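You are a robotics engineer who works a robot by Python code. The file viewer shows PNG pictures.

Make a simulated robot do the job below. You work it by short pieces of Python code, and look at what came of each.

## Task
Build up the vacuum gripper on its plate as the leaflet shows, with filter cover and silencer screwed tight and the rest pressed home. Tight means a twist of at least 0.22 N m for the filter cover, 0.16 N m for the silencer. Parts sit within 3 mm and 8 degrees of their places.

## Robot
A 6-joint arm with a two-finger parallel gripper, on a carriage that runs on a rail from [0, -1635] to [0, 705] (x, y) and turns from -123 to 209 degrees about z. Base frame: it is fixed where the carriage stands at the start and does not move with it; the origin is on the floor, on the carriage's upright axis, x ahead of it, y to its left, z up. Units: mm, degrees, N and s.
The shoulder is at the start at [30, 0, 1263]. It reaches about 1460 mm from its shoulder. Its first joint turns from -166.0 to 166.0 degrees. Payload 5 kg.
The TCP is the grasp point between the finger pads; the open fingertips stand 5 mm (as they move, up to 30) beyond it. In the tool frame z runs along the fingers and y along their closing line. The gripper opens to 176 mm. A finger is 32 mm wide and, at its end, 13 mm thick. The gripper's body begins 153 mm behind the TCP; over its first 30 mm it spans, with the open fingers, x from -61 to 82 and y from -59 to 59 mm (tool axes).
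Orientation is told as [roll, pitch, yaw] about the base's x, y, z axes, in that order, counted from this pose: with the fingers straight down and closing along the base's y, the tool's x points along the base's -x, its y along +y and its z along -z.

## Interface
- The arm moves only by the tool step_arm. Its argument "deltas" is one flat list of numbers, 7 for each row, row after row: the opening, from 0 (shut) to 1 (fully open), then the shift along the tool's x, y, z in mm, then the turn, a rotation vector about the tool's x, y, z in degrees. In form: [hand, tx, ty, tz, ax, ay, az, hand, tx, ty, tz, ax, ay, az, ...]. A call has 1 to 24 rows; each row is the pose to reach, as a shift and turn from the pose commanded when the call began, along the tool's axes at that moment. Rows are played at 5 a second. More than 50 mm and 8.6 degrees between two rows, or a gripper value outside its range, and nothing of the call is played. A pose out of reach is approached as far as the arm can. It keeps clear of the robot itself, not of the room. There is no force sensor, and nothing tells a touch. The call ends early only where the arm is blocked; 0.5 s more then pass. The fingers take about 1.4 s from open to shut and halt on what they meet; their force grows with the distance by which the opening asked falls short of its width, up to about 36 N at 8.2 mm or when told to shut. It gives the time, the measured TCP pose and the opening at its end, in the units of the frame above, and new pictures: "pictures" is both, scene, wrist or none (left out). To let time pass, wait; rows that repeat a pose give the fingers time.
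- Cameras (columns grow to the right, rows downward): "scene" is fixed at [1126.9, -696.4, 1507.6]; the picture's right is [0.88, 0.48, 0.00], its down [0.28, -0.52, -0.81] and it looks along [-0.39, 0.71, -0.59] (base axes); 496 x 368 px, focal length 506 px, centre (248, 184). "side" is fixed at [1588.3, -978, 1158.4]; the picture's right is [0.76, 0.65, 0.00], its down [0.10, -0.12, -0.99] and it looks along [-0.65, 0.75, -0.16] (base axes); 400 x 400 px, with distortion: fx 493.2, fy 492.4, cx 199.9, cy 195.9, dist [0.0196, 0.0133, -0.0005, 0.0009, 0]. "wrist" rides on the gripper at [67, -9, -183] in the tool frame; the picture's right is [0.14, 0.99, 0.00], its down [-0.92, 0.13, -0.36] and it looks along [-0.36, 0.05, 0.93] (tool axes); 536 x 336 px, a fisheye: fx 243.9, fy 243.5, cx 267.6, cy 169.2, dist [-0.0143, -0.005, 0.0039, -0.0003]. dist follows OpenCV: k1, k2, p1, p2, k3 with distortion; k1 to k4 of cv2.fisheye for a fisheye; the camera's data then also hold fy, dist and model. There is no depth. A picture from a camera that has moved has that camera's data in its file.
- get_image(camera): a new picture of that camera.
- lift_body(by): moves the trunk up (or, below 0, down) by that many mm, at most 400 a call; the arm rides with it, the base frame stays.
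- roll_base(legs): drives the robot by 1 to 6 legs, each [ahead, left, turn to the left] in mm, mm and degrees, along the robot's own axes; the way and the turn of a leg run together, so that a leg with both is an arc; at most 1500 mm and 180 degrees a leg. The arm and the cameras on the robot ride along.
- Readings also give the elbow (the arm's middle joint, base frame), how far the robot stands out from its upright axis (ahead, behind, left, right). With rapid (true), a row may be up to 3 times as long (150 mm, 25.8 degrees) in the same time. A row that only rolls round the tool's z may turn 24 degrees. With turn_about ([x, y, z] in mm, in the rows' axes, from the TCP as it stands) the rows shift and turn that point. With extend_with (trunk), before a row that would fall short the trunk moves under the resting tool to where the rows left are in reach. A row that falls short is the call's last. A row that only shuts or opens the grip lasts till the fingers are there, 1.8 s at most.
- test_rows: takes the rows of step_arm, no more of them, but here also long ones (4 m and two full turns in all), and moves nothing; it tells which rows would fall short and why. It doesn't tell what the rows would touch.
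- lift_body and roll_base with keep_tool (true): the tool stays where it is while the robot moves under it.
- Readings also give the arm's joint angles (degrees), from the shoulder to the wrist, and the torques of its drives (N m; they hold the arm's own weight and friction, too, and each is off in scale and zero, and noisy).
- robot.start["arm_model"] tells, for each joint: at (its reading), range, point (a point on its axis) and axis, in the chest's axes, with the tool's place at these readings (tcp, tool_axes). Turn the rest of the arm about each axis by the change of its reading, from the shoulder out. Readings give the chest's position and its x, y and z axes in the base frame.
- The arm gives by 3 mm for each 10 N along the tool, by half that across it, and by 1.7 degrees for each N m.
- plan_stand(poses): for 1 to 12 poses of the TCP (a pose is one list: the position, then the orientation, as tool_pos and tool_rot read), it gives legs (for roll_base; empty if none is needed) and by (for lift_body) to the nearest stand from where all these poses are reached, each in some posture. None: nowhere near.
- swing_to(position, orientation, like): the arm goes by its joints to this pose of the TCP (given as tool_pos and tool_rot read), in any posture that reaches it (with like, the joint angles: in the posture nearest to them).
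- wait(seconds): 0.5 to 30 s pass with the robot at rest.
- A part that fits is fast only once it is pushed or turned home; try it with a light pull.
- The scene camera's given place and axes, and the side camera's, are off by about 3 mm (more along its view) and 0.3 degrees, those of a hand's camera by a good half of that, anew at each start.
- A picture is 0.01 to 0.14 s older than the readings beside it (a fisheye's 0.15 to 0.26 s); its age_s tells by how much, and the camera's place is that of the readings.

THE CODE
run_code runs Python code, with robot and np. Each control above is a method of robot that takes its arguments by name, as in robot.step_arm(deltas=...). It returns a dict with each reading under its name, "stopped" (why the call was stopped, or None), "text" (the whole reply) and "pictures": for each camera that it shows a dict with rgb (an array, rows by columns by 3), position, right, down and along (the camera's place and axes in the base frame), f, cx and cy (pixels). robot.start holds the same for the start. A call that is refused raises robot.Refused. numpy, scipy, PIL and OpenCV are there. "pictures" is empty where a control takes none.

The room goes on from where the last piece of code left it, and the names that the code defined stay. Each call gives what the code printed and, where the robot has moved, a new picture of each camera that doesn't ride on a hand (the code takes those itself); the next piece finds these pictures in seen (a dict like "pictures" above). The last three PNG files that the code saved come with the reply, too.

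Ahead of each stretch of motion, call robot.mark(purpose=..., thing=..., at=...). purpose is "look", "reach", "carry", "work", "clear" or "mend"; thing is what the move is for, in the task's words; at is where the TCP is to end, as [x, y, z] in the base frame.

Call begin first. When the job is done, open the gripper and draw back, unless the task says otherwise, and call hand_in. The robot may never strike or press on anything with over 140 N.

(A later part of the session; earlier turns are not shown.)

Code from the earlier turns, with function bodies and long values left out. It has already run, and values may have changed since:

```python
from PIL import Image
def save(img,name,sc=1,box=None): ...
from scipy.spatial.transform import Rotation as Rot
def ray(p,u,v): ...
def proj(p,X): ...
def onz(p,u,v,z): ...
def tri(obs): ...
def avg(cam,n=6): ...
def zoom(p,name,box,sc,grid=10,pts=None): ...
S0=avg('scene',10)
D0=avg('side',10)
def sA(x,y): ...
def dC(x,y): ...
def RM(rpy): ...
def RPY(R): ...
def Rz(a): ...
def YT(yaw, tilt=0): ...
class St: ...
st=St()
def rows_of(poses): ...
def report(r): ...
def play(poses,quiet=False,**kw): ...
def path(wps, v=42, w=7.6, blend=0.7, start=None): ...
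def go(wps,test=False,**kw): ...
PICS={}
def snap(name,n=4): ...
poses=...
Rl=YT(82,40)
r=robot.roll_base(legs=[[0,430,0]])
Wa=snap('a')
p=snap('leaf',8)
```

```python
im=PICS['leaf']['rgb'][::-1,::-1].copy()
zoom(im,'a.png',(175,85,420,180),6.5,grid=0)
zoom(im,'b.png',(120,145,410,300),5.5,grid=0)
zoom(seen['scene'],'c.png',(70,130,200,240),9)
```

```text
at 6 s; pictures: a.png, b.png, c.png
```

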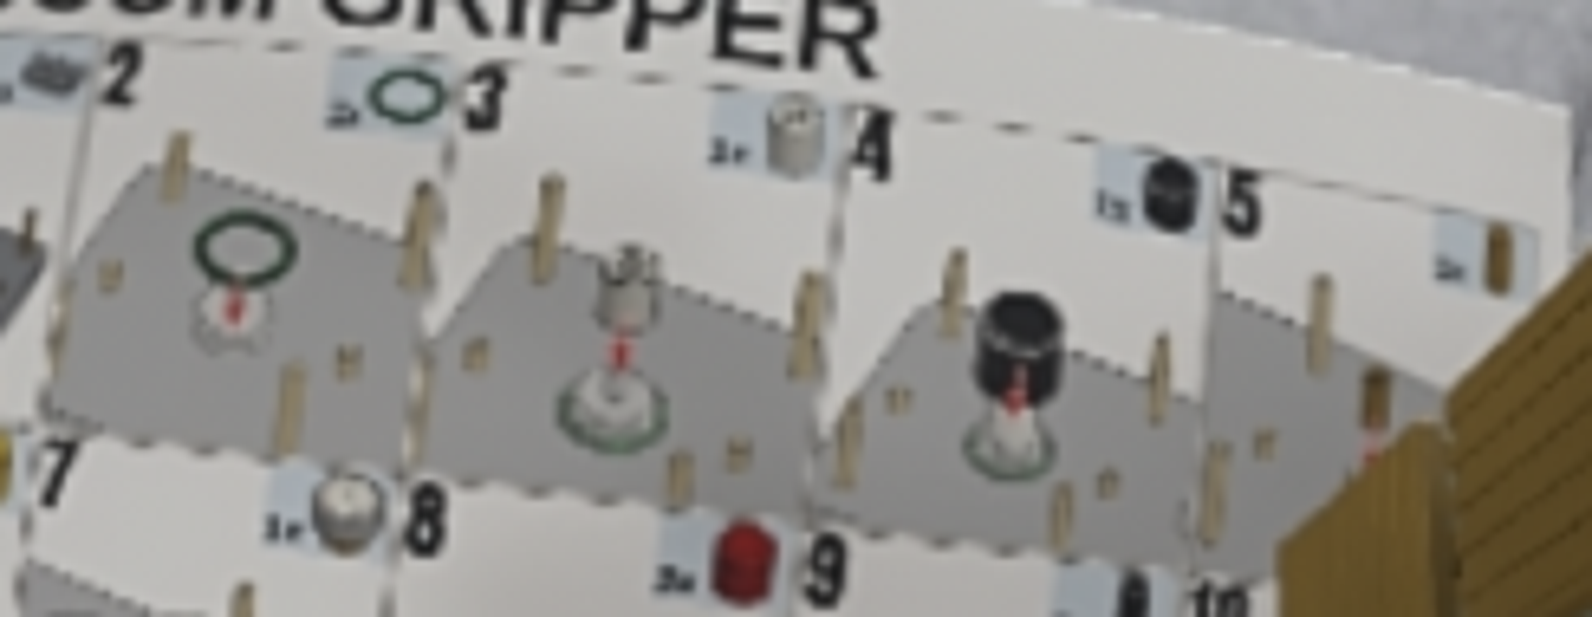

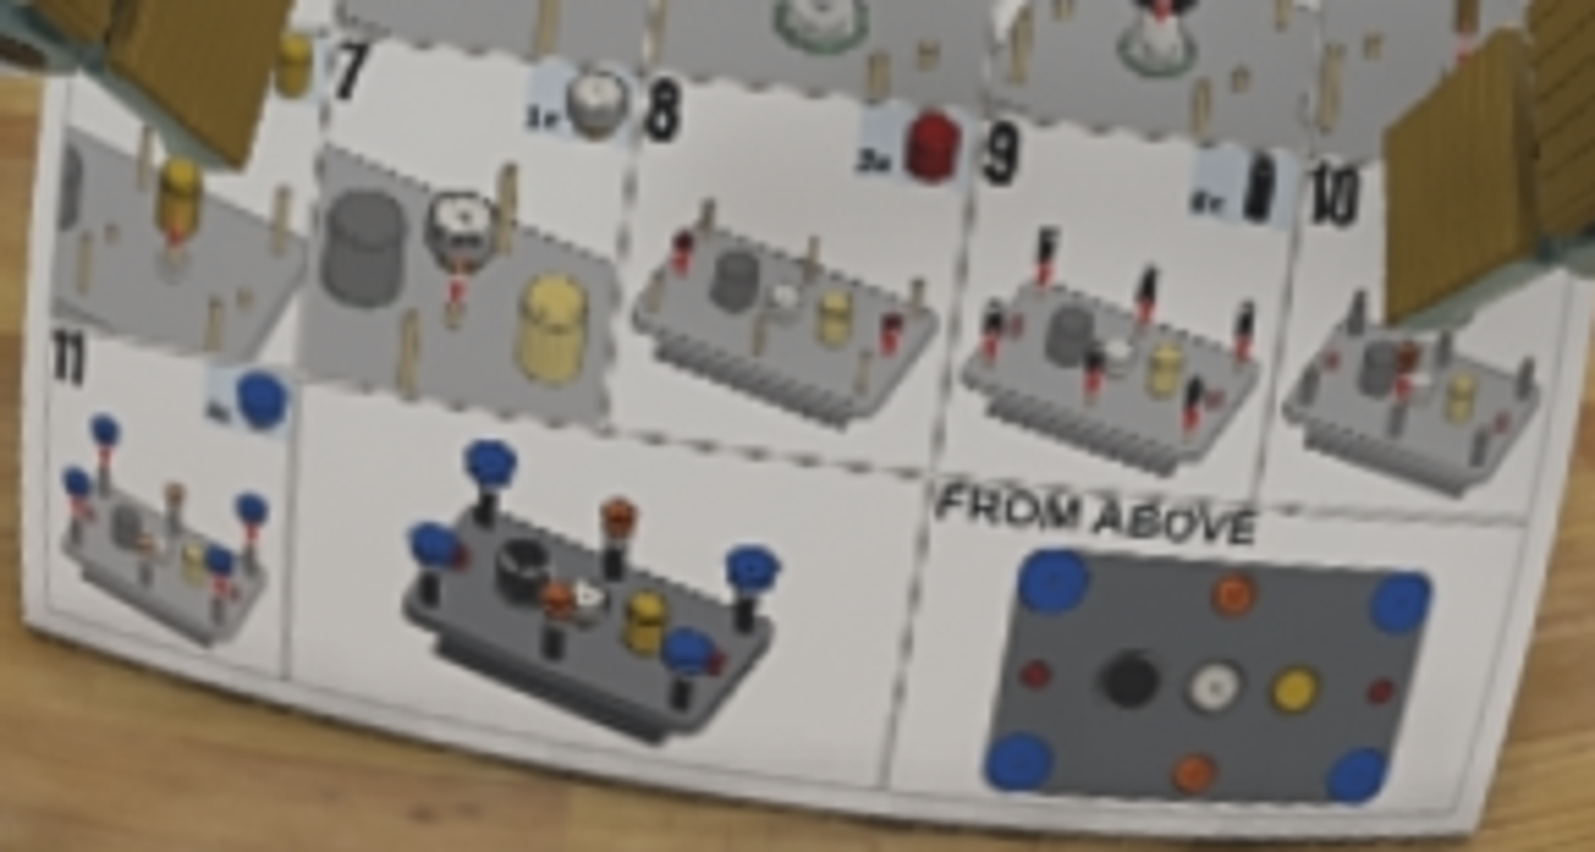

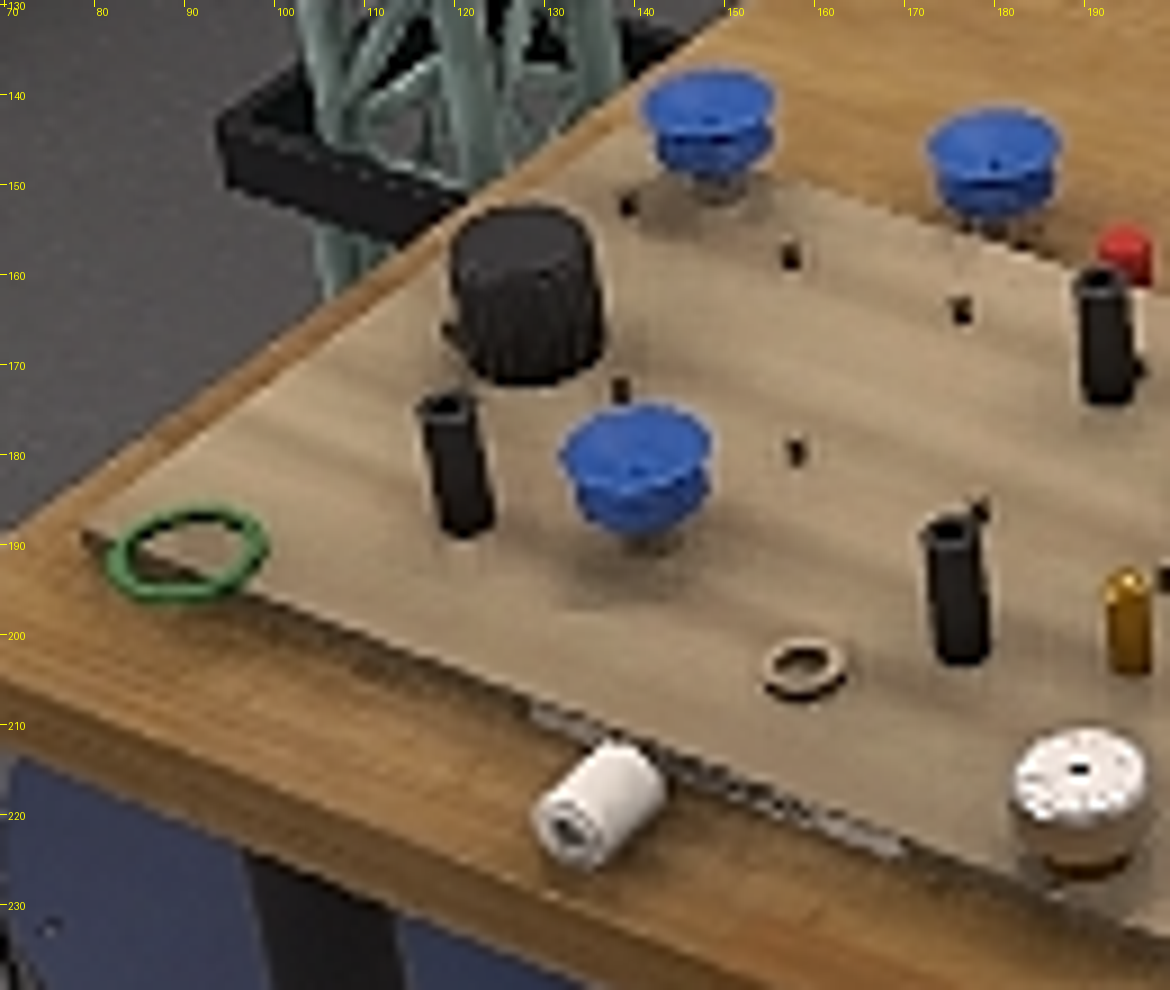

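```python
ring0=onz(seen['scene'],90,190.7,760);print(ring0)
robot.mark(purpose='reach',thing='O-ring',at=[300,-10,787])
wp=[((298,-10,850),YT(90),0.37)]
ps=go(wp,test=True)
play(ps)
p=snap('ring1',6)
save(p['rgb'],'a.png',3)
```

```text
[304.28823683  -6.74232915 760.        ]
15 rows; would fall short: row 13, 14 (row 13: joint 6 at its end (1 is at the shoulder); short by 21.0 mm and 2.0 degrees; another posture of the arm reaches the last pose; with extend_with the robot looks for a place from which the rows are in reach)
t 9.4 pos [354.5  29.2 867.2] d [56.5 39.2 17.2] drot [ 5.41  0.87 -0.66] w 73.3 stop None 
  q [52.6, 47.4, 0.0, 133.3, 31.0, 4.8, -173.4] tq [-1.04, -51.03, 0.93, -1.07, -0.22, 0.53, 0.26] chest 1261.1
at 9 s; pictures: scene, side, a.png
```

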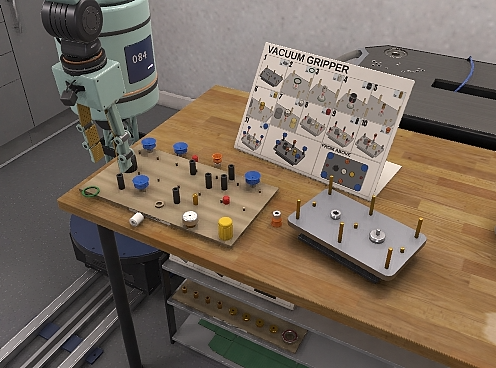

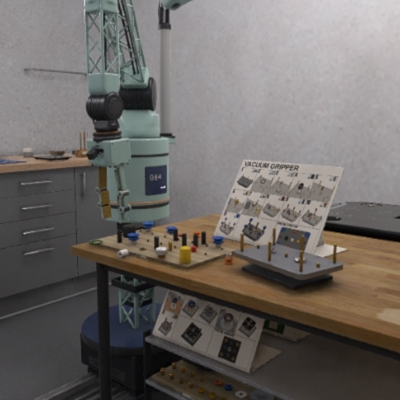

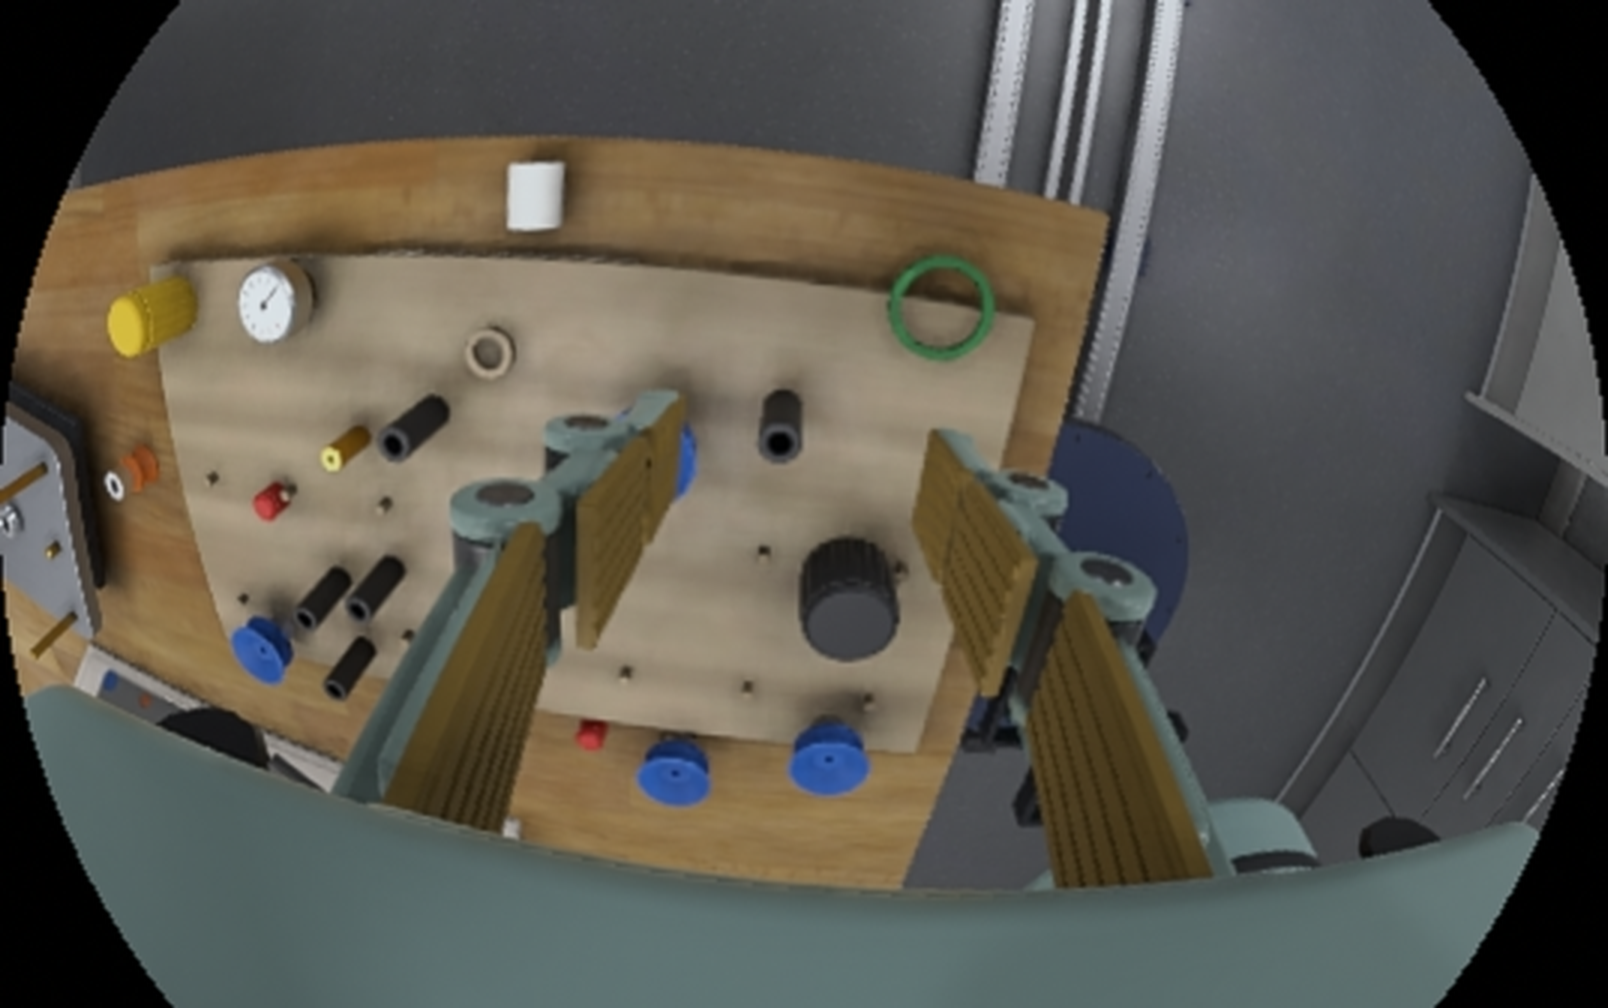

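```python
print(st.last['text'][:400])
def resync():
    st.p=np.array(st.last['tool_pos'],float);st.R=RM(st.last['tool_rot'])
resync();PICS['ring1']['cmd']=(st.p.copy(),st.R.copy())
def go(wps,test=False,check=True,**kw):
    ps=path(wps,**kw)
    if check or test:
        k=max(1,int(np.ceil(len(ps)/24)));sub=ps[::-1][::k][::-1]
        t=robot.test_rows(deltas=rows_of(sub))['text']
        if test: print(len(ps),'rows;',t);return ps
        if 'every row is in reach' not in t: raise Exception(t)
    return play(ps)
for k,p in PICS.items():
    P,R=p['meas'];Rc=np.stack([p['right'],p['down'],p['along']],1)
    print(k,(R.T@(p['position']-P)).round(2),(R.T@Rc).round(4).T.tolist())
p=PICS['ring1']
zoom(p,'a.png',(170,110,370,240),7.5)
zoom(p,'b.png',(25,40,200,240),6)
zoom(PICS['a'],'c.png',(270,0,440,150),8)
```

```text
clock: 9.4
tool_pos: [354.5, 29.2, 867.2]
tool_rot: [0.9, -5.4, 89.3]
grip_width: 73.3
joint angles: [52.6, 47.4, 0.0, 133.3, 31.0, 4.8, -173.4]
joint torques: [-1.04, -51.03, 0.93, -1.07, -0.22, 0.53, 0.26]
elbow: [337.7, 29.6, 1669.1]
out of reach, approached as far as the arm can: row 13 (row 13: joint 6 at its end (1 is at the shoulder); short by 32.0 mm and 3.0 degrees)
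joints allow a turn ab
a [  66.53  -10.9  -183.06] [[0.1399, 0.9901, -0.0018], [-0.9227, 0.1297, -0.3632], [-0.3594, 0.0524, 0.9317]]
leaf [  65.34   -8.23 -182.39] [[0.1394, 0.9903, -0.0005], [-0.9226, 0.1296, -0.3633], [-0.3598, 0.0509, 0.9317]]
ring1 [  67.64   -9.77 -182.05] [[0.1379, 0.9903, -0.0033], [-0.9232, 0.1274, -0.3628], [-0.3589, 0.0531, 0.932]]
at 9 s; pictures: a.png, b.png, c.png
```

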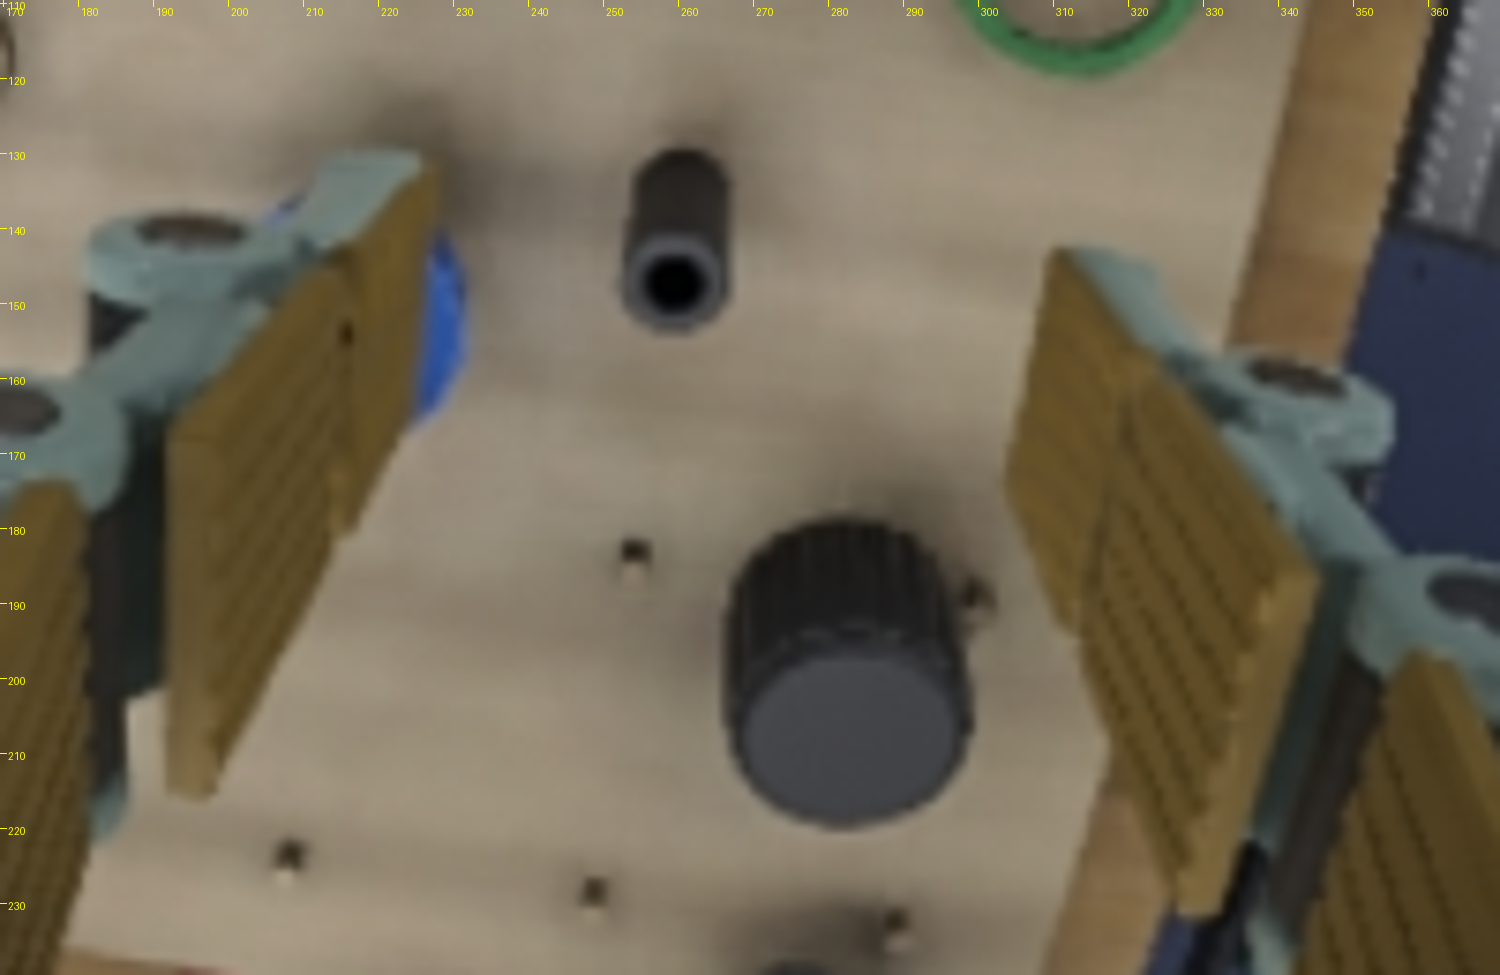

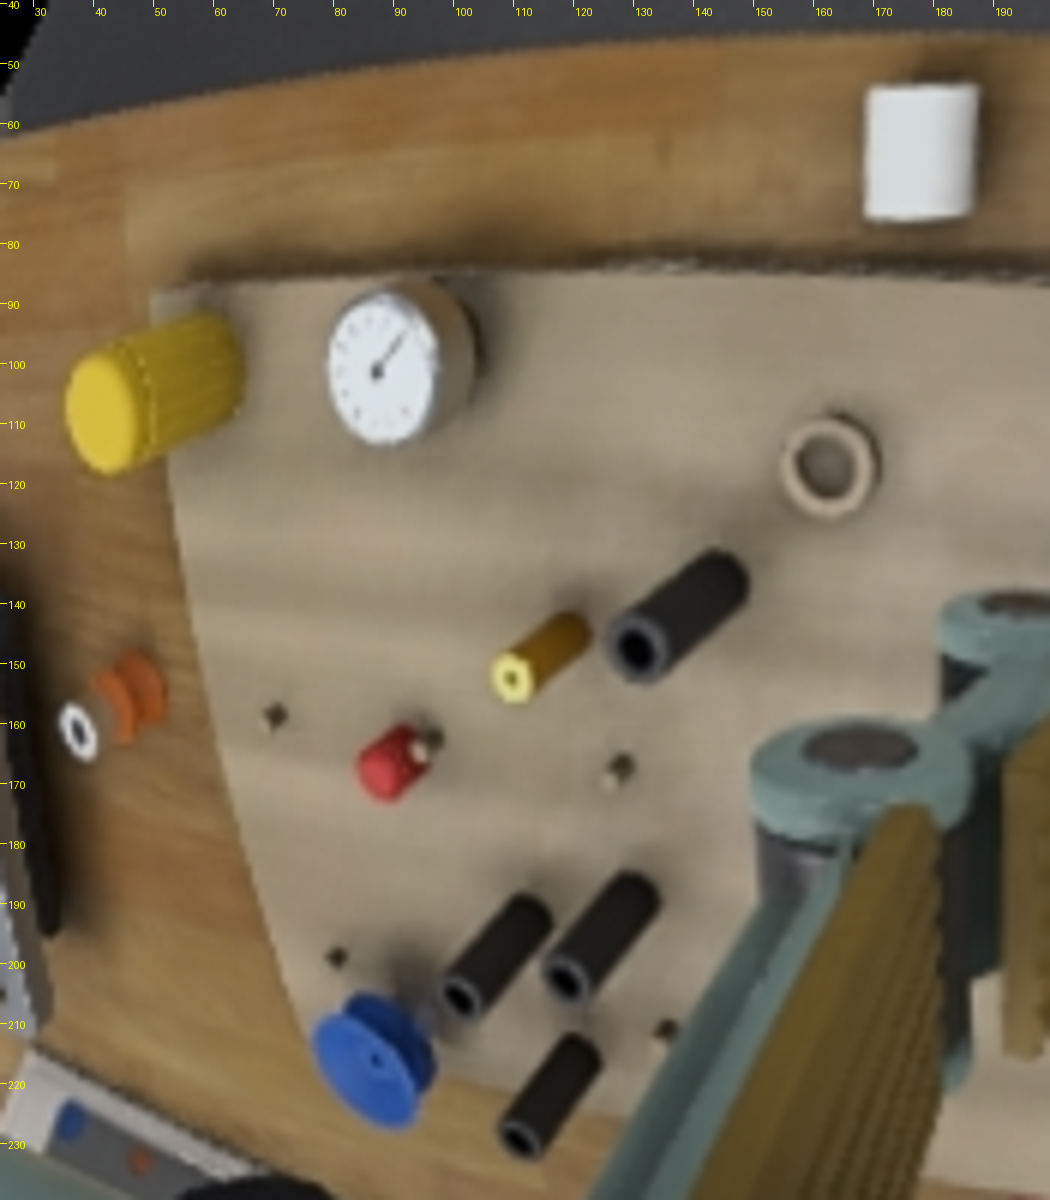

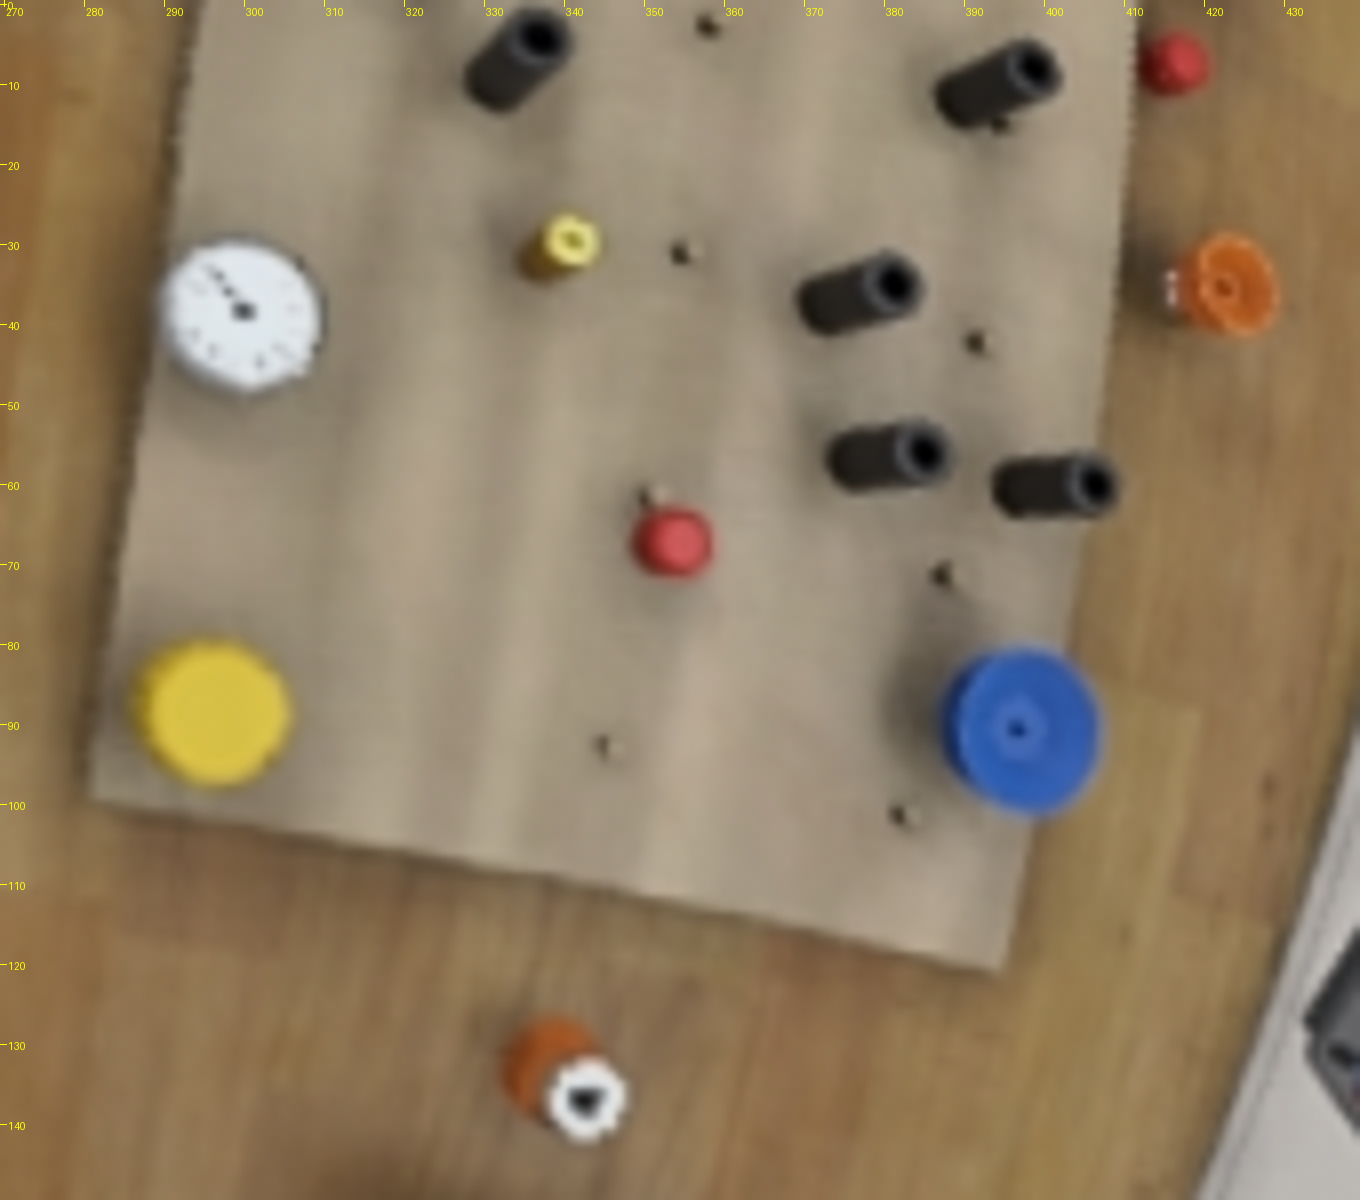

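```python
from scipy.optimize import least_squares
def cz(box,sc): return lambda x,y:(box[0]+x/sc-.5,box[1]+y/sc-.5)
OBS=[]
def add(view,f,d,sig=0.35):
    for k,xy in d.items(): OBS.append((view,k,np.array(f(*xy)),sig))
add('ring1',cz((25,40),6),dict(gauge=(377,371),yel=(103,413),noz=(512,678),sp2=(638,650),sp3=(567,981),sp4=(461,997),sp5=(521,1139),oinv=(78,731),b4=(377,1059),tNR=(152,292)))
add('ring1',cz((170,110),7.5),dict(sp1=(675,284),cover=(850,738)))
add('ring1',cz((0,0),3),dict(b1=(829,760),b2=(675,773),tNL=(1034,319),tFL=(917,751),wash=(489,353)),0.5)
add('a',cz((270,0),8),dict(gauge=(244,310),yel=(217,714),noz=(573,240),sp2=(540,37),sp3=(896,284),sp4=(926,453),sp5=(1096,485),sp6=(1035,69),oinv=(586,1099),b4=(1017,729),tNR=(88,797),tFR=(1000,973),red1=(677,544),red2=(1180,62),o2=(1225,287)))
add('scene',cz((80,120),7),dict(gauge=(770,668),yel=(1017,709),noz=(806,521),sp2=(669,480),sp3=(898,378),sp4=(1008,387),sp5=(1058,319),sp6=(787,287),oinv=(1378,652),b4=(1207,402),tNR=(1058,879),tFR=(1392,481),sp1=(277,383),cover=(335,262),b2=(703,198),red1=(1023,542),red2=(804,256),wash=(555,586)))
add('scene',cz((70,130),9),dict(b1=(710,120),tNL=(82,528)),0.5)
add('side',cz((80,200),9),dict(gauge=(733,436),yel=(948,430),noz=(812,378),sp2=(689,332),sp3=(938,305),sp5=(1112,289),sp6=(860,263),sp1=(355,279),oinv=(1340,480),cover=(444,239),red1=(1024,416)),0.5)
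add('leaf',lambda x,y:(535-(x/3-.5),335-(y/3-.5)),dict(b2=(135,846),o2=(303,902),red2=(206,894),LF=(1154,962),MF=(1388,954)),0.5)
add('scene',cz((265,165),8),dict(LN=(271,284),LF=(533,92),MN=(617,466),MF=(872,250),RN=(1004,672),RF=(1248,432),nL=(394,298),nC=(728,472),nR=(1100,667)))
add('side',cz((205,150),8),dict(LN=(298,674),LF=(555,628),MN=(517,737),MF=(782,684),RN=(772,806),RF=(1042,752),nL=(427,764),nC=(651,829),nR=(906,907)),0.5)
add('a',cz((0,0),2.5),dict(LN=(846,447),MN=(775,574),MF=(903,611),nL=(898,451),nC=(831,564),nR=(772,656),RN=(713,670),RF=(835,698)),0.6)
HE_t=np.array([66.6,-9.4,-182.6]);U,_,Vt=np.linalg.svd(np.array([[0.1391,0.9903,-0.0015],[-0.9227,0.1293,-0.3632],[-0.3595,0.0515,0.9317]]).T);HE_R=U@Vt
def camR(p):
    U,_,Vt=np.linalg.svd(np.stack([p['right'],p['down'],p['along']],1));return U@Vt
def toolpose(p):
    # fused tool pose from the tool reading and the camera's own reading
    R1=camR(p)@HE_R.T;P1=p['position']-R1@HE_t;P2,R2=p['meas']
    U,_,Vt=np.linalg.svd(R1+R2);return (P1+P2)/2,U@Vt
def withpose(p,P,R):
    q=dict(p);q['position']=P;q['right'],q['down'],q['along']=R[:,0],R[:,1],R[:,2];return q
def rv(x): return Rot.from_rotvec(np.radians(x)).as_matrix()
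def BA(OBS,verbose=True):
    views=sorted({o[0] for o in OBS});names=sorted({o[1] for o in OBS})
    base={v:(S0 if v=='scene' else D0 if v=='side' else PICS[v]) for v in views}
    names=[n for n in names if sum(o[1]==n for o in OBS)>1];O=[o for o in OBS if o[1] in names]
    X0=[tri([(base[o[0]],*o[2]) for o in O if o[1]==n])[0] for n in names]
    tp={v:toolpose(base[v]) for v in views if v not in('scene','side')}
    def cams(x):
        C={}
        for i,v in enumerate(views):
            d=x[6+6*i:12+6*i]
            if v in tp:
                P,R=tp[v];P=P+d[:3];R=rv(d[3:])@R
                C[v]=withpose(base[v],P+R@(HE_t+x[:3]),R@rv(x[3:6])@HE_R)
            else: C[v]=withpose(base[v],base[v]['position']+d[:3],rv(d[3:])@camR(base[v]))
        return C
    n0=6+6*len(views)
    idx={v:([names.index(o[1]) for o in O if o[0]==v],np.array([o[2] for o in O if o[0]==v]),np.array([o[3] for o in O if o[0]==v])) for v in views}
    def res(x):
        C=cams(x);X=x[n0:].reshape(-1,3);r=[x[:3]/1.7,x[3:6]/0.17]
        for i,v in enumerate(views):
            d=x[6+6*i:12+6*i];r+=[d[:3]/(.5 if v in tp else 3),d[3:]/(.07 if v in tp else .3)]
            I,uv,sg=idx[v];r.append(((proj(C[v],X[I])-uv)/sg[:,None]).ravel())
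        return np.concatenate(r)
    so=least_squares(res,np.concatenate([np.zeros(n0),np.ravel(X0)]),loss='soft_l1',f_scale=2)
    x=so.x;C=cams(x);X=dict(zip(names,x[n0:].reshape(-1,3)))
    if verbose:
        sd=np.sqrt(np.diag(np.linalg.inv(so.jac.T@so.jac)))
        print('HE',x[:6].round(2),'sd',sd[:6].round(2))
        for i,v in enumerate(views):
            I,uv,sg=idx[v];print(v,x[6+6*i:12+6*i].round(2),'rms',np.sqrt(np.mean((proj(C[v],np.array([X[names[j]] for j in I]))-uv)**2)).round(2))
        for n in names: print(n,X[n].round(1),end='; ')
    return C,X,x[:6]
C,X,he=BA(OBS)
def toolcam(p,he_=None):
    h=he if he_ is None else he_
    return withpose(p,HE_t+h[:3],rv(h[3:])@HE_R)
tc=toolcam(PICS['ring1']);f=cz((170,110),7.5)
print()
for nm,xy,sy in (('L+',(441,163),-1),('R+',(1050,247),1),('R-',(1005,482),1)):
    o,d=ray(tc,*f(*xy));print(nm,(o+d*(sy*73.3/2-o[1])/d[1]).round(1),(o+d*((16 if nm[1]=='+' else -16)-o[0])/d[0]).round(1))
```

```text
HE [-0.    3.2  -1.86  0.14 -0.19 -0.08] sd [0.84 1.03 1.45 0.1  0.11 0.1 ]
a [ 0.08  0.12 -0.07 -0.   -0.02 -0.02] rms 0.19
leaf [-0.27 -0.24 -0.13 -0.01  0.03 -0.02] rms 0.16
ring1 [ 0.16  0.2   0.16  0.01 -0.05  0.06] rms 0.12
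scene [ 0.22 -2.84  2.17 -0.09  0.24 -0.14] rms 0.15
side [ 0.86 -0.65 -0.51  0.02  0.29 -0.14] rms 0.18
LF [840.4 217.8 847.5]; LN [811.1 100.4 847.4]; MF [947.4 190.3 847.7]; MN [918.1  73.1 847.5]; RF [1054.2  162.8  846.3]; RN [1024.4   45.4  847.4]; b1 [314.9 213.7 786.9]; b2 [393.7 248.8 775.1]; b4 [642.3 205.5 785.9]; cover [320.2 121.  796.5]; gauge [589.4   6.6 788. ]; nC [932.3 131.5 807.1]; nL [824.9 159.3 806.8]; nR [1039.   104.5  806.5]; noz [557.3  76.  788.9]; o2 [510.6 252.5 779.6]; oinv [753.5 115.5 780. ]; red1 [620.3 113.3 778.1]; red2 [444.9 242.9 765.6]; sp1 [358.6  42.9 800.6]; sp2 [513.7  60.2 800.9]; sp3 [548.9 148.8 800.4]; sp4 [586.3 161.7 800.4]; sp5 [580.1 207.9 800. ]; sp6 [481.5 179.7 800. ]; tFR [703.9 231.9 756.2]; tNL [262.3  -9.3 758.3]; tNR [704.4  -9.7 759.8]; wash [483.9  30.2 765.5]; yel [679.   11.8 802.6]; 
L+ [ 11.9 -36.6  41.4] [ 16.  -34.4  24.5]
R+ [18.1 36.6 15.8] [16.  38.5 24.5]
R- [-10.6  36.7  14.2] [-16.   39.7  28.1]
at 9 s; pictures: none, as the robot has not moved
```

```python
p=PICS['ring1']
def two(ims,name):
    W=sum(i.width for i in ims);H=max(i.height for i in ims);o=Image.new('RGB',(W,H));x=0
    for i in ims:o.paste(i,(x,0));x+=i.width
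    o.save(name)
two([zoom(p,None,(200,120,245,190),14,5),zoom(p,None,(295,130,340,200),14,5)],'a.png')
two([zoom(PICS['a'],None,(130,122,175,192),14,5),zoom(PICS['a'],None,(355,152,400,222),14,5)],'b.png')
zoom(p,'c.png',(285,75,350,130),16,5)
```

```text
at 9 s; pictures: a.png, b.png, c.png
```

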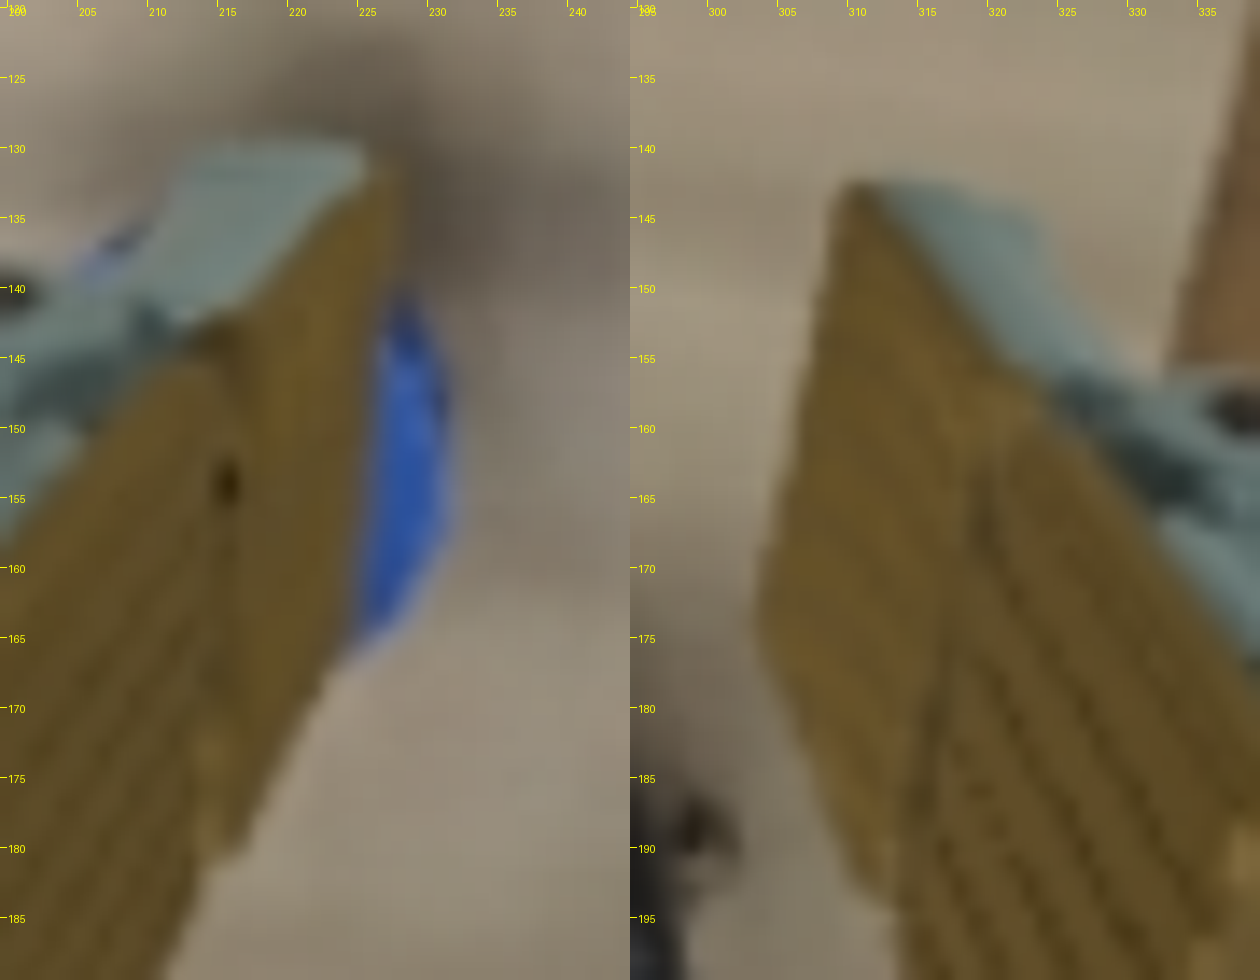

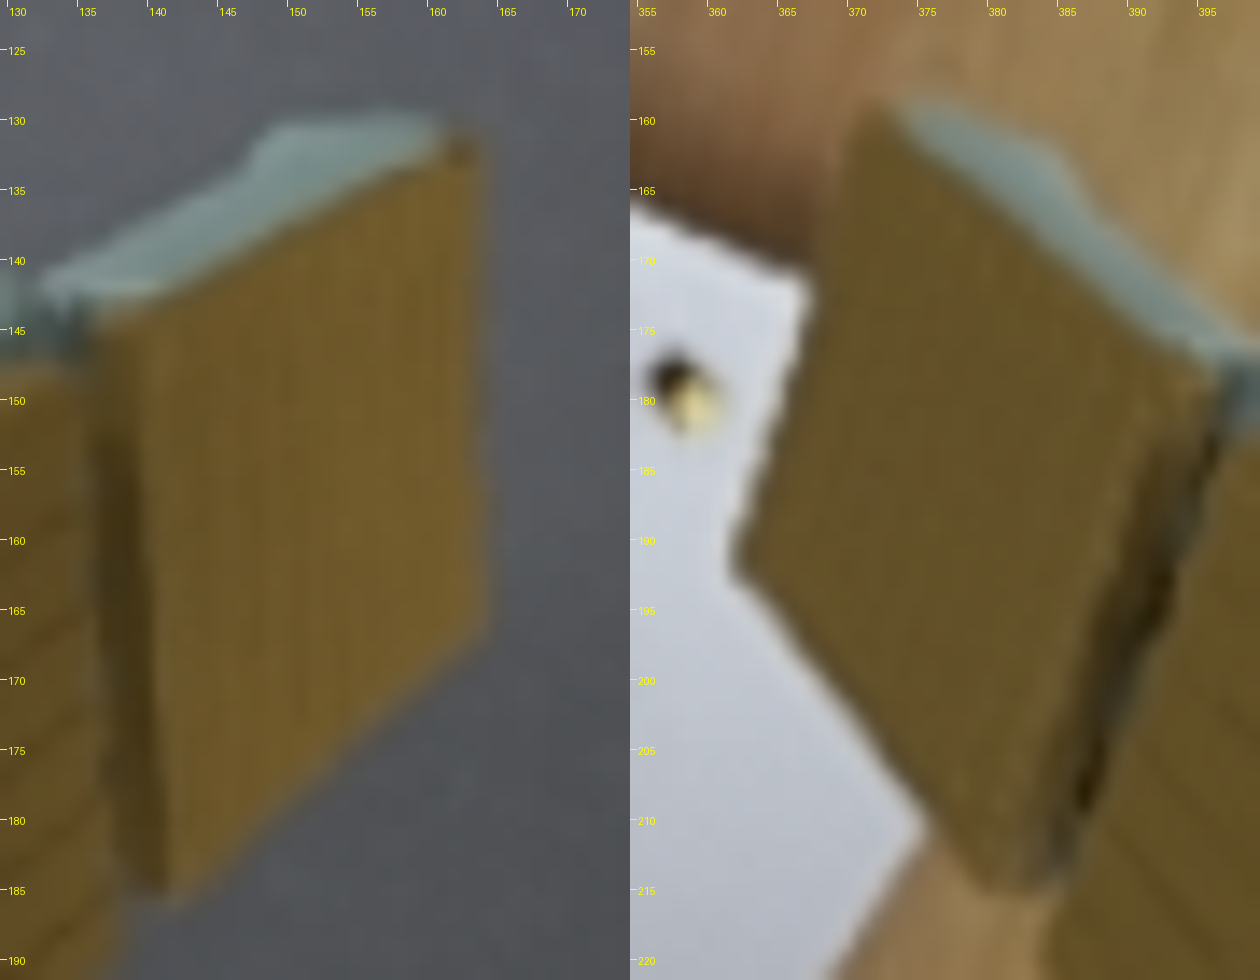

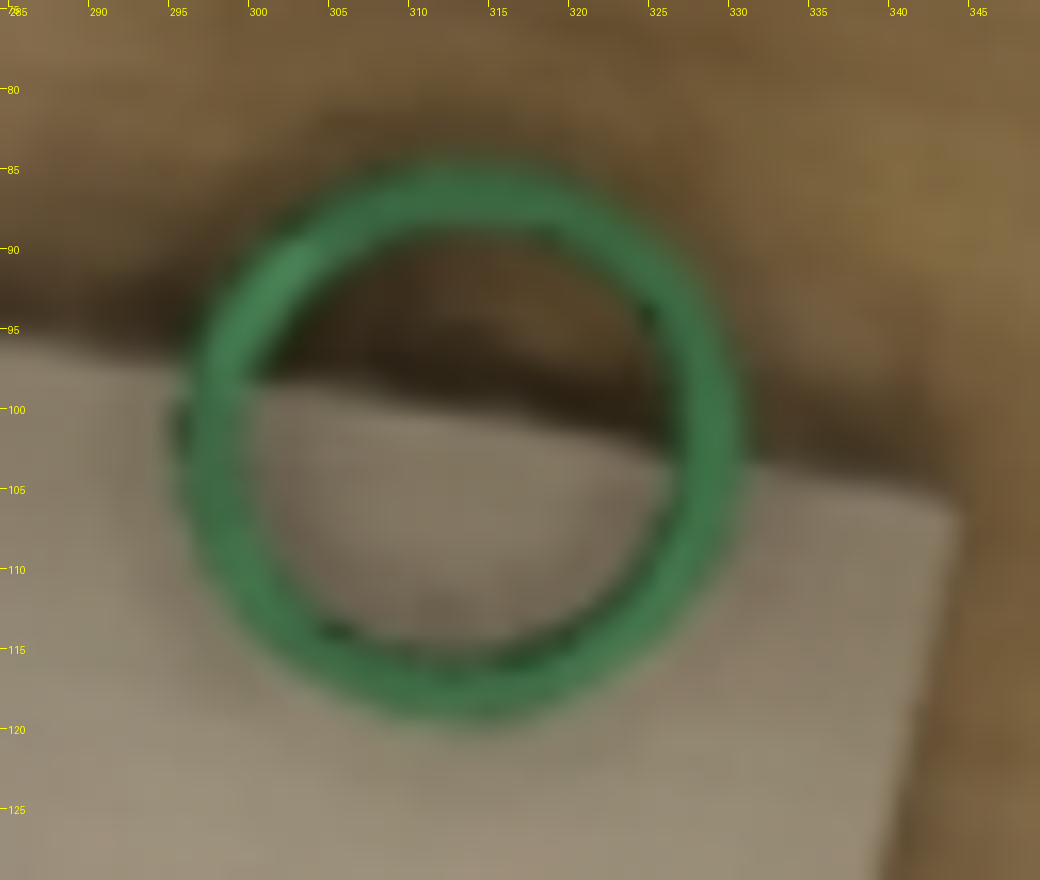

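```python
FO=[(73.3,-1,1,cz((200,120),14)(407,160)),(73.3,-1,-1,cz((200,120),14)(347,640)),(73.3,1,1,cz((295,130),14)(205,185)),(73.3,1,-1,cz((295,130),14)(123,630)),
(176.2,-1,1,cz((130,122),14)(483,135)),(176.2,-1,-1,cz((130,122),14)(490,635)),(176.2,1,1,cz((355,152),14)(225,100)),(176.2,1,-1,cz((355,152),14)(97,572))]
def fres(x):
    tc=toolcam(PICS['a'],x[:6]);r=[(x[:3]-he[:3])/np.array([.84,1.2,1.45]),(x[3:6]-he[3:])/.1]
    for w,sy,sx,uv in FO:
        r.append((proj(tc,[sx*x[6],sy*(w/2+x[9]),x[7] if w>100 else x[8]])-uv)/.4)
    r.append([(x[7]-5)/1.,x[9]/1.])
    return np.concatenate(r)
so=least_squares(fres,np.r_[he,16,5,25,0]);print(so.x.round(2),so.fun.round(1))
c=C['ring1'];f=cz((285,75),16)
pts=[onz(c,*f(*xy),760.3) for xy in ((178,440),(748,440),(465,155),(465,728))];print(np.round(pts,1))
pts=[onz(c,*f(*xy),760.3) for xy in ((245,440),(680,440),(465,228),(465,660))];print(np.round(pts,1))
print(onz(C['scene'],90.2,190.8,760.3))
```

```text
[ 3.700e-01  1.300e+00 -1.600e-01  1.700e-01 -1.500e-01  1.000e-02
  1.614e+01  4.190e+00  2.812e+01  3.200e-01] [ 0.4 -1.6  1.2  0.4  0.4  0.9 -1.3  0.6  1.8 -1.2  1.4 -1.  -0.5  1.2
  0.3 -0.3 -0.9 -0.2  0.   0.8 -1.5 -0.3 -0.8  0.3]
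[[322.7  -4.3 760.3]
 [280.  -11.5 760.3]
 [305.2 -29.  760.3]
 [297.3  14.4 760.3]]
[[317.8  -5.1 760.3]
 [285.2 -10.5 760.3]
 [304.3 -23.6 760.3]
 [298.3   9.1 760.3]]
[299.00569732  -4.86350018 760.3       ]
at 9 s; pictures: none, as the robot has not moved
```

```python
def tipz(w): return 30-105+np.sqrt(105**2-(w/2-20)**2)
def BA(OBS,verbose=True):
    views=sorted({o[0] for o in OBS});names=sorted({o[1] for o in OBS})
    base={v:(S0 if v=='scene' else D0 if v=='side' else PICS[v]) for v in views}
    names=[n for n in names if sum(o[1]==n for o in OBS)>1];O=[o for o in OBS if o[1] in names]
    X0=[tri([(base[o[0]],*o[2]) for o in O if o[1]==n])[0] for n in names]
    tp={v:toolpose(base[v]) for v in views if v not in('scene','side')}
    def cams(x):
        C={}
        for i,v in enumerate(views):
            d=x[10+6*i:16+6*i]
            if v in tp:
                P,R=tp[v];P=P+d[:3];R=rv(d[3:])@R
                C[v]=withpose(base[v],P+R@(HE_t+x[:3]),R@rv(x[3:6])@HE_R)
            else: C[v]=withpose(base[v],base[v]['position']+d[:3],rv(d[3:])@camR(base[v]))
        return C
    n0=10+6*len(views)
    idx={v:([names.index(o[1]) for o in O if o[0]==v],np.array([o[2] for o in O if o[0]==v]),np.array([o[3] for o in O if o[0]==v])) for v in views}
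    def res(x):
        C=cams(x);X=x[n0:].reshape(-1,3);r=[x[:3]/1.7,x[3:6]/0.17,x[6:10]/np.array([.5,1,1.5,.7])]
        tc=toolcam(PICS['a'],x[:6])
        for w,sy,sx,uv in FO: r.append((proj(tc,[sx*(16+x[6]),sy*(w/2+x[9]),tipz(w)+(x[7] if w>100 else x[8])])-uv)/.4)
        for i,v in enumerate(views):
            d=x[10+6*i:16+6*i];r+=[d[:3]/(.5 if v in tp else 3),d[3:]/(.07 if v in tp else .3)]
            I,uv,sg=idx[v];r.append(((proj(C[v],X[I])-uv)/sg[:,None]).ravel())
        return np.concatenate(r)
    so=least_squares(res,np.concatenate([np.zeros(n0),np.ravel(X0)]),loss='soft_l1',f_scale=2)
    x=so.x;C=cams(x);X=dict(zip(names,x[n0:].reshape(-1,3)))
    if verbose:
        sd=np.sqrt(np.diag(np.linalg.inv(so.jac.T@so.jac)))
        print('HE',x[:10].round(2),'sd',sd[:10].round(2))
        for i,v in enumerate(views):
            I,uv,sg=idx[v];print(v,x[10+6*i:16+6*i].round(2),'rms',np.sqrt(np.mean((proj(C[v],np.array([X[names[j]] for j in I]))-uv)**2)).round(2))
        for n in names: print(n,X[n].round(1),end='; ')
        print()
    return C,X,x[:6]
np.set_printoptions(suppress=True,linewidth=160)
C,X,he=BA(OBS)
f=cz((285,75),16);ring=onz(C['ring1'],*f(463,442),760.3);print(ring)
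robot.mark(purpose='reach',thing='O-ring',at=[ring[0],ring[1],788])
go([((ring[0]+3,ring[1]+2,835),YT(72),0.35),((ring[0],ring[1],812),YT(72),0.35)],v=30)
p=snap('ring2',6);save(p['rgb'],'a.png',3)
```

```text
HE [ 0.92  0.94 -0.77  0.07 -0.27  0.02  0.18 -1.12 -0.78  0.43] sd [0.5  0.44 0.89 0.1  0.11 0.07 0.15 0.84 1.04 0.3 ]
a [ 0.59  0.56 -0.11  0.02 -0.06 -0.04] rms 0.19
leaf [-0.38 -0.71 -0.21 -0.02  0.04 -0.01] rms 0.22
ring1 [-0.13  0.2   0.29  0.02 -0.06  0.09] rms 0.12
scene [-0.86 -3.57  2.07 -0.15  0.25 -0.25] rms 0.15
side [ 0.24 -0.86 -0.79 -0.05  0.35 -0.17] rms 0.19
LF [841.3 216.6 847. ]; LN [811.7  99.  846.9]; MF [948.1 189.3 846.8]; MN [918.6  71.4 847.1]; RF [1054.9  160.8  845.9]; RN [1024.9   43.5  847. ]; b1 [317.1 212.2 787.2]; b2 [395.5 248.2 774.7]; b4 [643.3 204.  785.7]; cover [322.3 119.7 797. ]; gauge [590.1   5.5 787.9]; nC [933.  129.8 806.7]; nL [825.7 157.8 806.3]; nR [1039.6  102.5  806.2]; noz [558.2  74.8 788.9]; o2 [510.8 253.1 776.6]; oinv [754.2 114.1 779.5]; red1 [621.2 112.  777.8]; red2 [445.7 242.8 764.1]; sp1 [360.4  41.8 801. ]; sp2 [514.8  59.  800.9]; sp3 [550.1 147.4 800.3]; sp4 [587.3 160.2 800.3]; sp5 [581.2 206.3 799.9]; sp6 [482.8 178.4 800. ]; tFR [704.9 230.7 755.7]; tNL [264.4  -9.9 758.8]; tNR [704.8 -10.8 759.4]; wash [485.   29.1 765.7]; yel [679.5  10.7 802.3]; 
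[303.42422241  -8.06806441 760.3       ]
Traceback (most recent call last):
  File "code15", line 42, in <module>
    go([((ring[0]+3,ring[1]+2,835),YT(72),0.35),((ring[0],ring[1],812),YT(72),0.35)],v=30)
    ~~^^^^^^^^^^^^^^^^^^^^^^^^^^^^^^^^^^^^^^^^^^^^^^^^^^^^^^^^^^^^^^^^^^^^^^^^^^^^^^^^^^^^
  File "code11", line 12, in go
    if 'every row is in reach' not in t: raise Exception(t)
                                         ^^^^^^^^^^^^^^^^^^
Exception: would fall short: row 3, 4 (row 3: joint 6 at its end (1 is at the shoulder); short by 17.0 mm and 5.0 degrees; another posture of the arm reaches the last pose; with extend_with the robot looks for a place from which the rows are in reach)
at 9 s; pictures: scene, side
```

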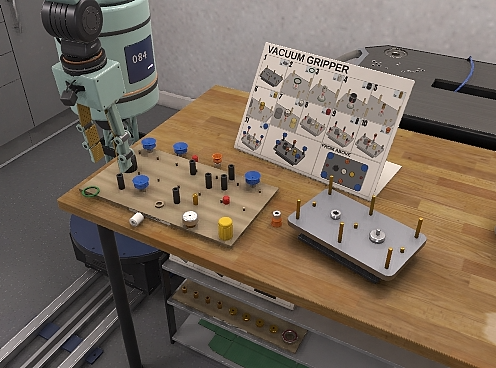

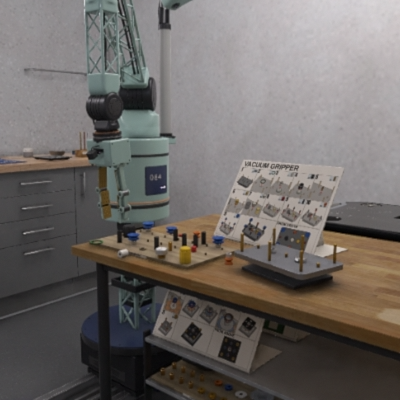

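```python
r=robot.lift_body(by=-215,keep_tool=True);st.last=r;report(r);resync()
go([((ring[0]+3,ring[1]+2,835),YT(80),0.35),((ring[0],ring[1],812),YT(80),0.35)],v=30)
p=snap('ring2',6);save(p['rgb'],'a.png',3)
```

```text
t 13.0 pos [353.6  28.  866.5] d [-0.9 -1.2 -0.7] drot [-0.1   0.3  -0.27] w 72.7 stop None 
  q [52.6, 25.6, 0.0, 131.4, 5.0, 28.0, -146.5] tq [-2.49, -40.37, 1.79, -8.82, -0.49, 0.31, 0.21] chest 1048.7
t 14.8 pos [303.6  -5.1 813.2] d [0.2 3.  1.2] drot [ 0.41  0.03 -0.2 ] w 62.1 stop None 
  q [58.0, 29.6, 0.0, 136.1, 0.8, 14.6, -138.9] tq [-2.43, -42.4, 1.79, -7.04, -0.49, 0.06, 0.43] chest 1049.0
at 15 s; pictures: scene, side, a.png
```

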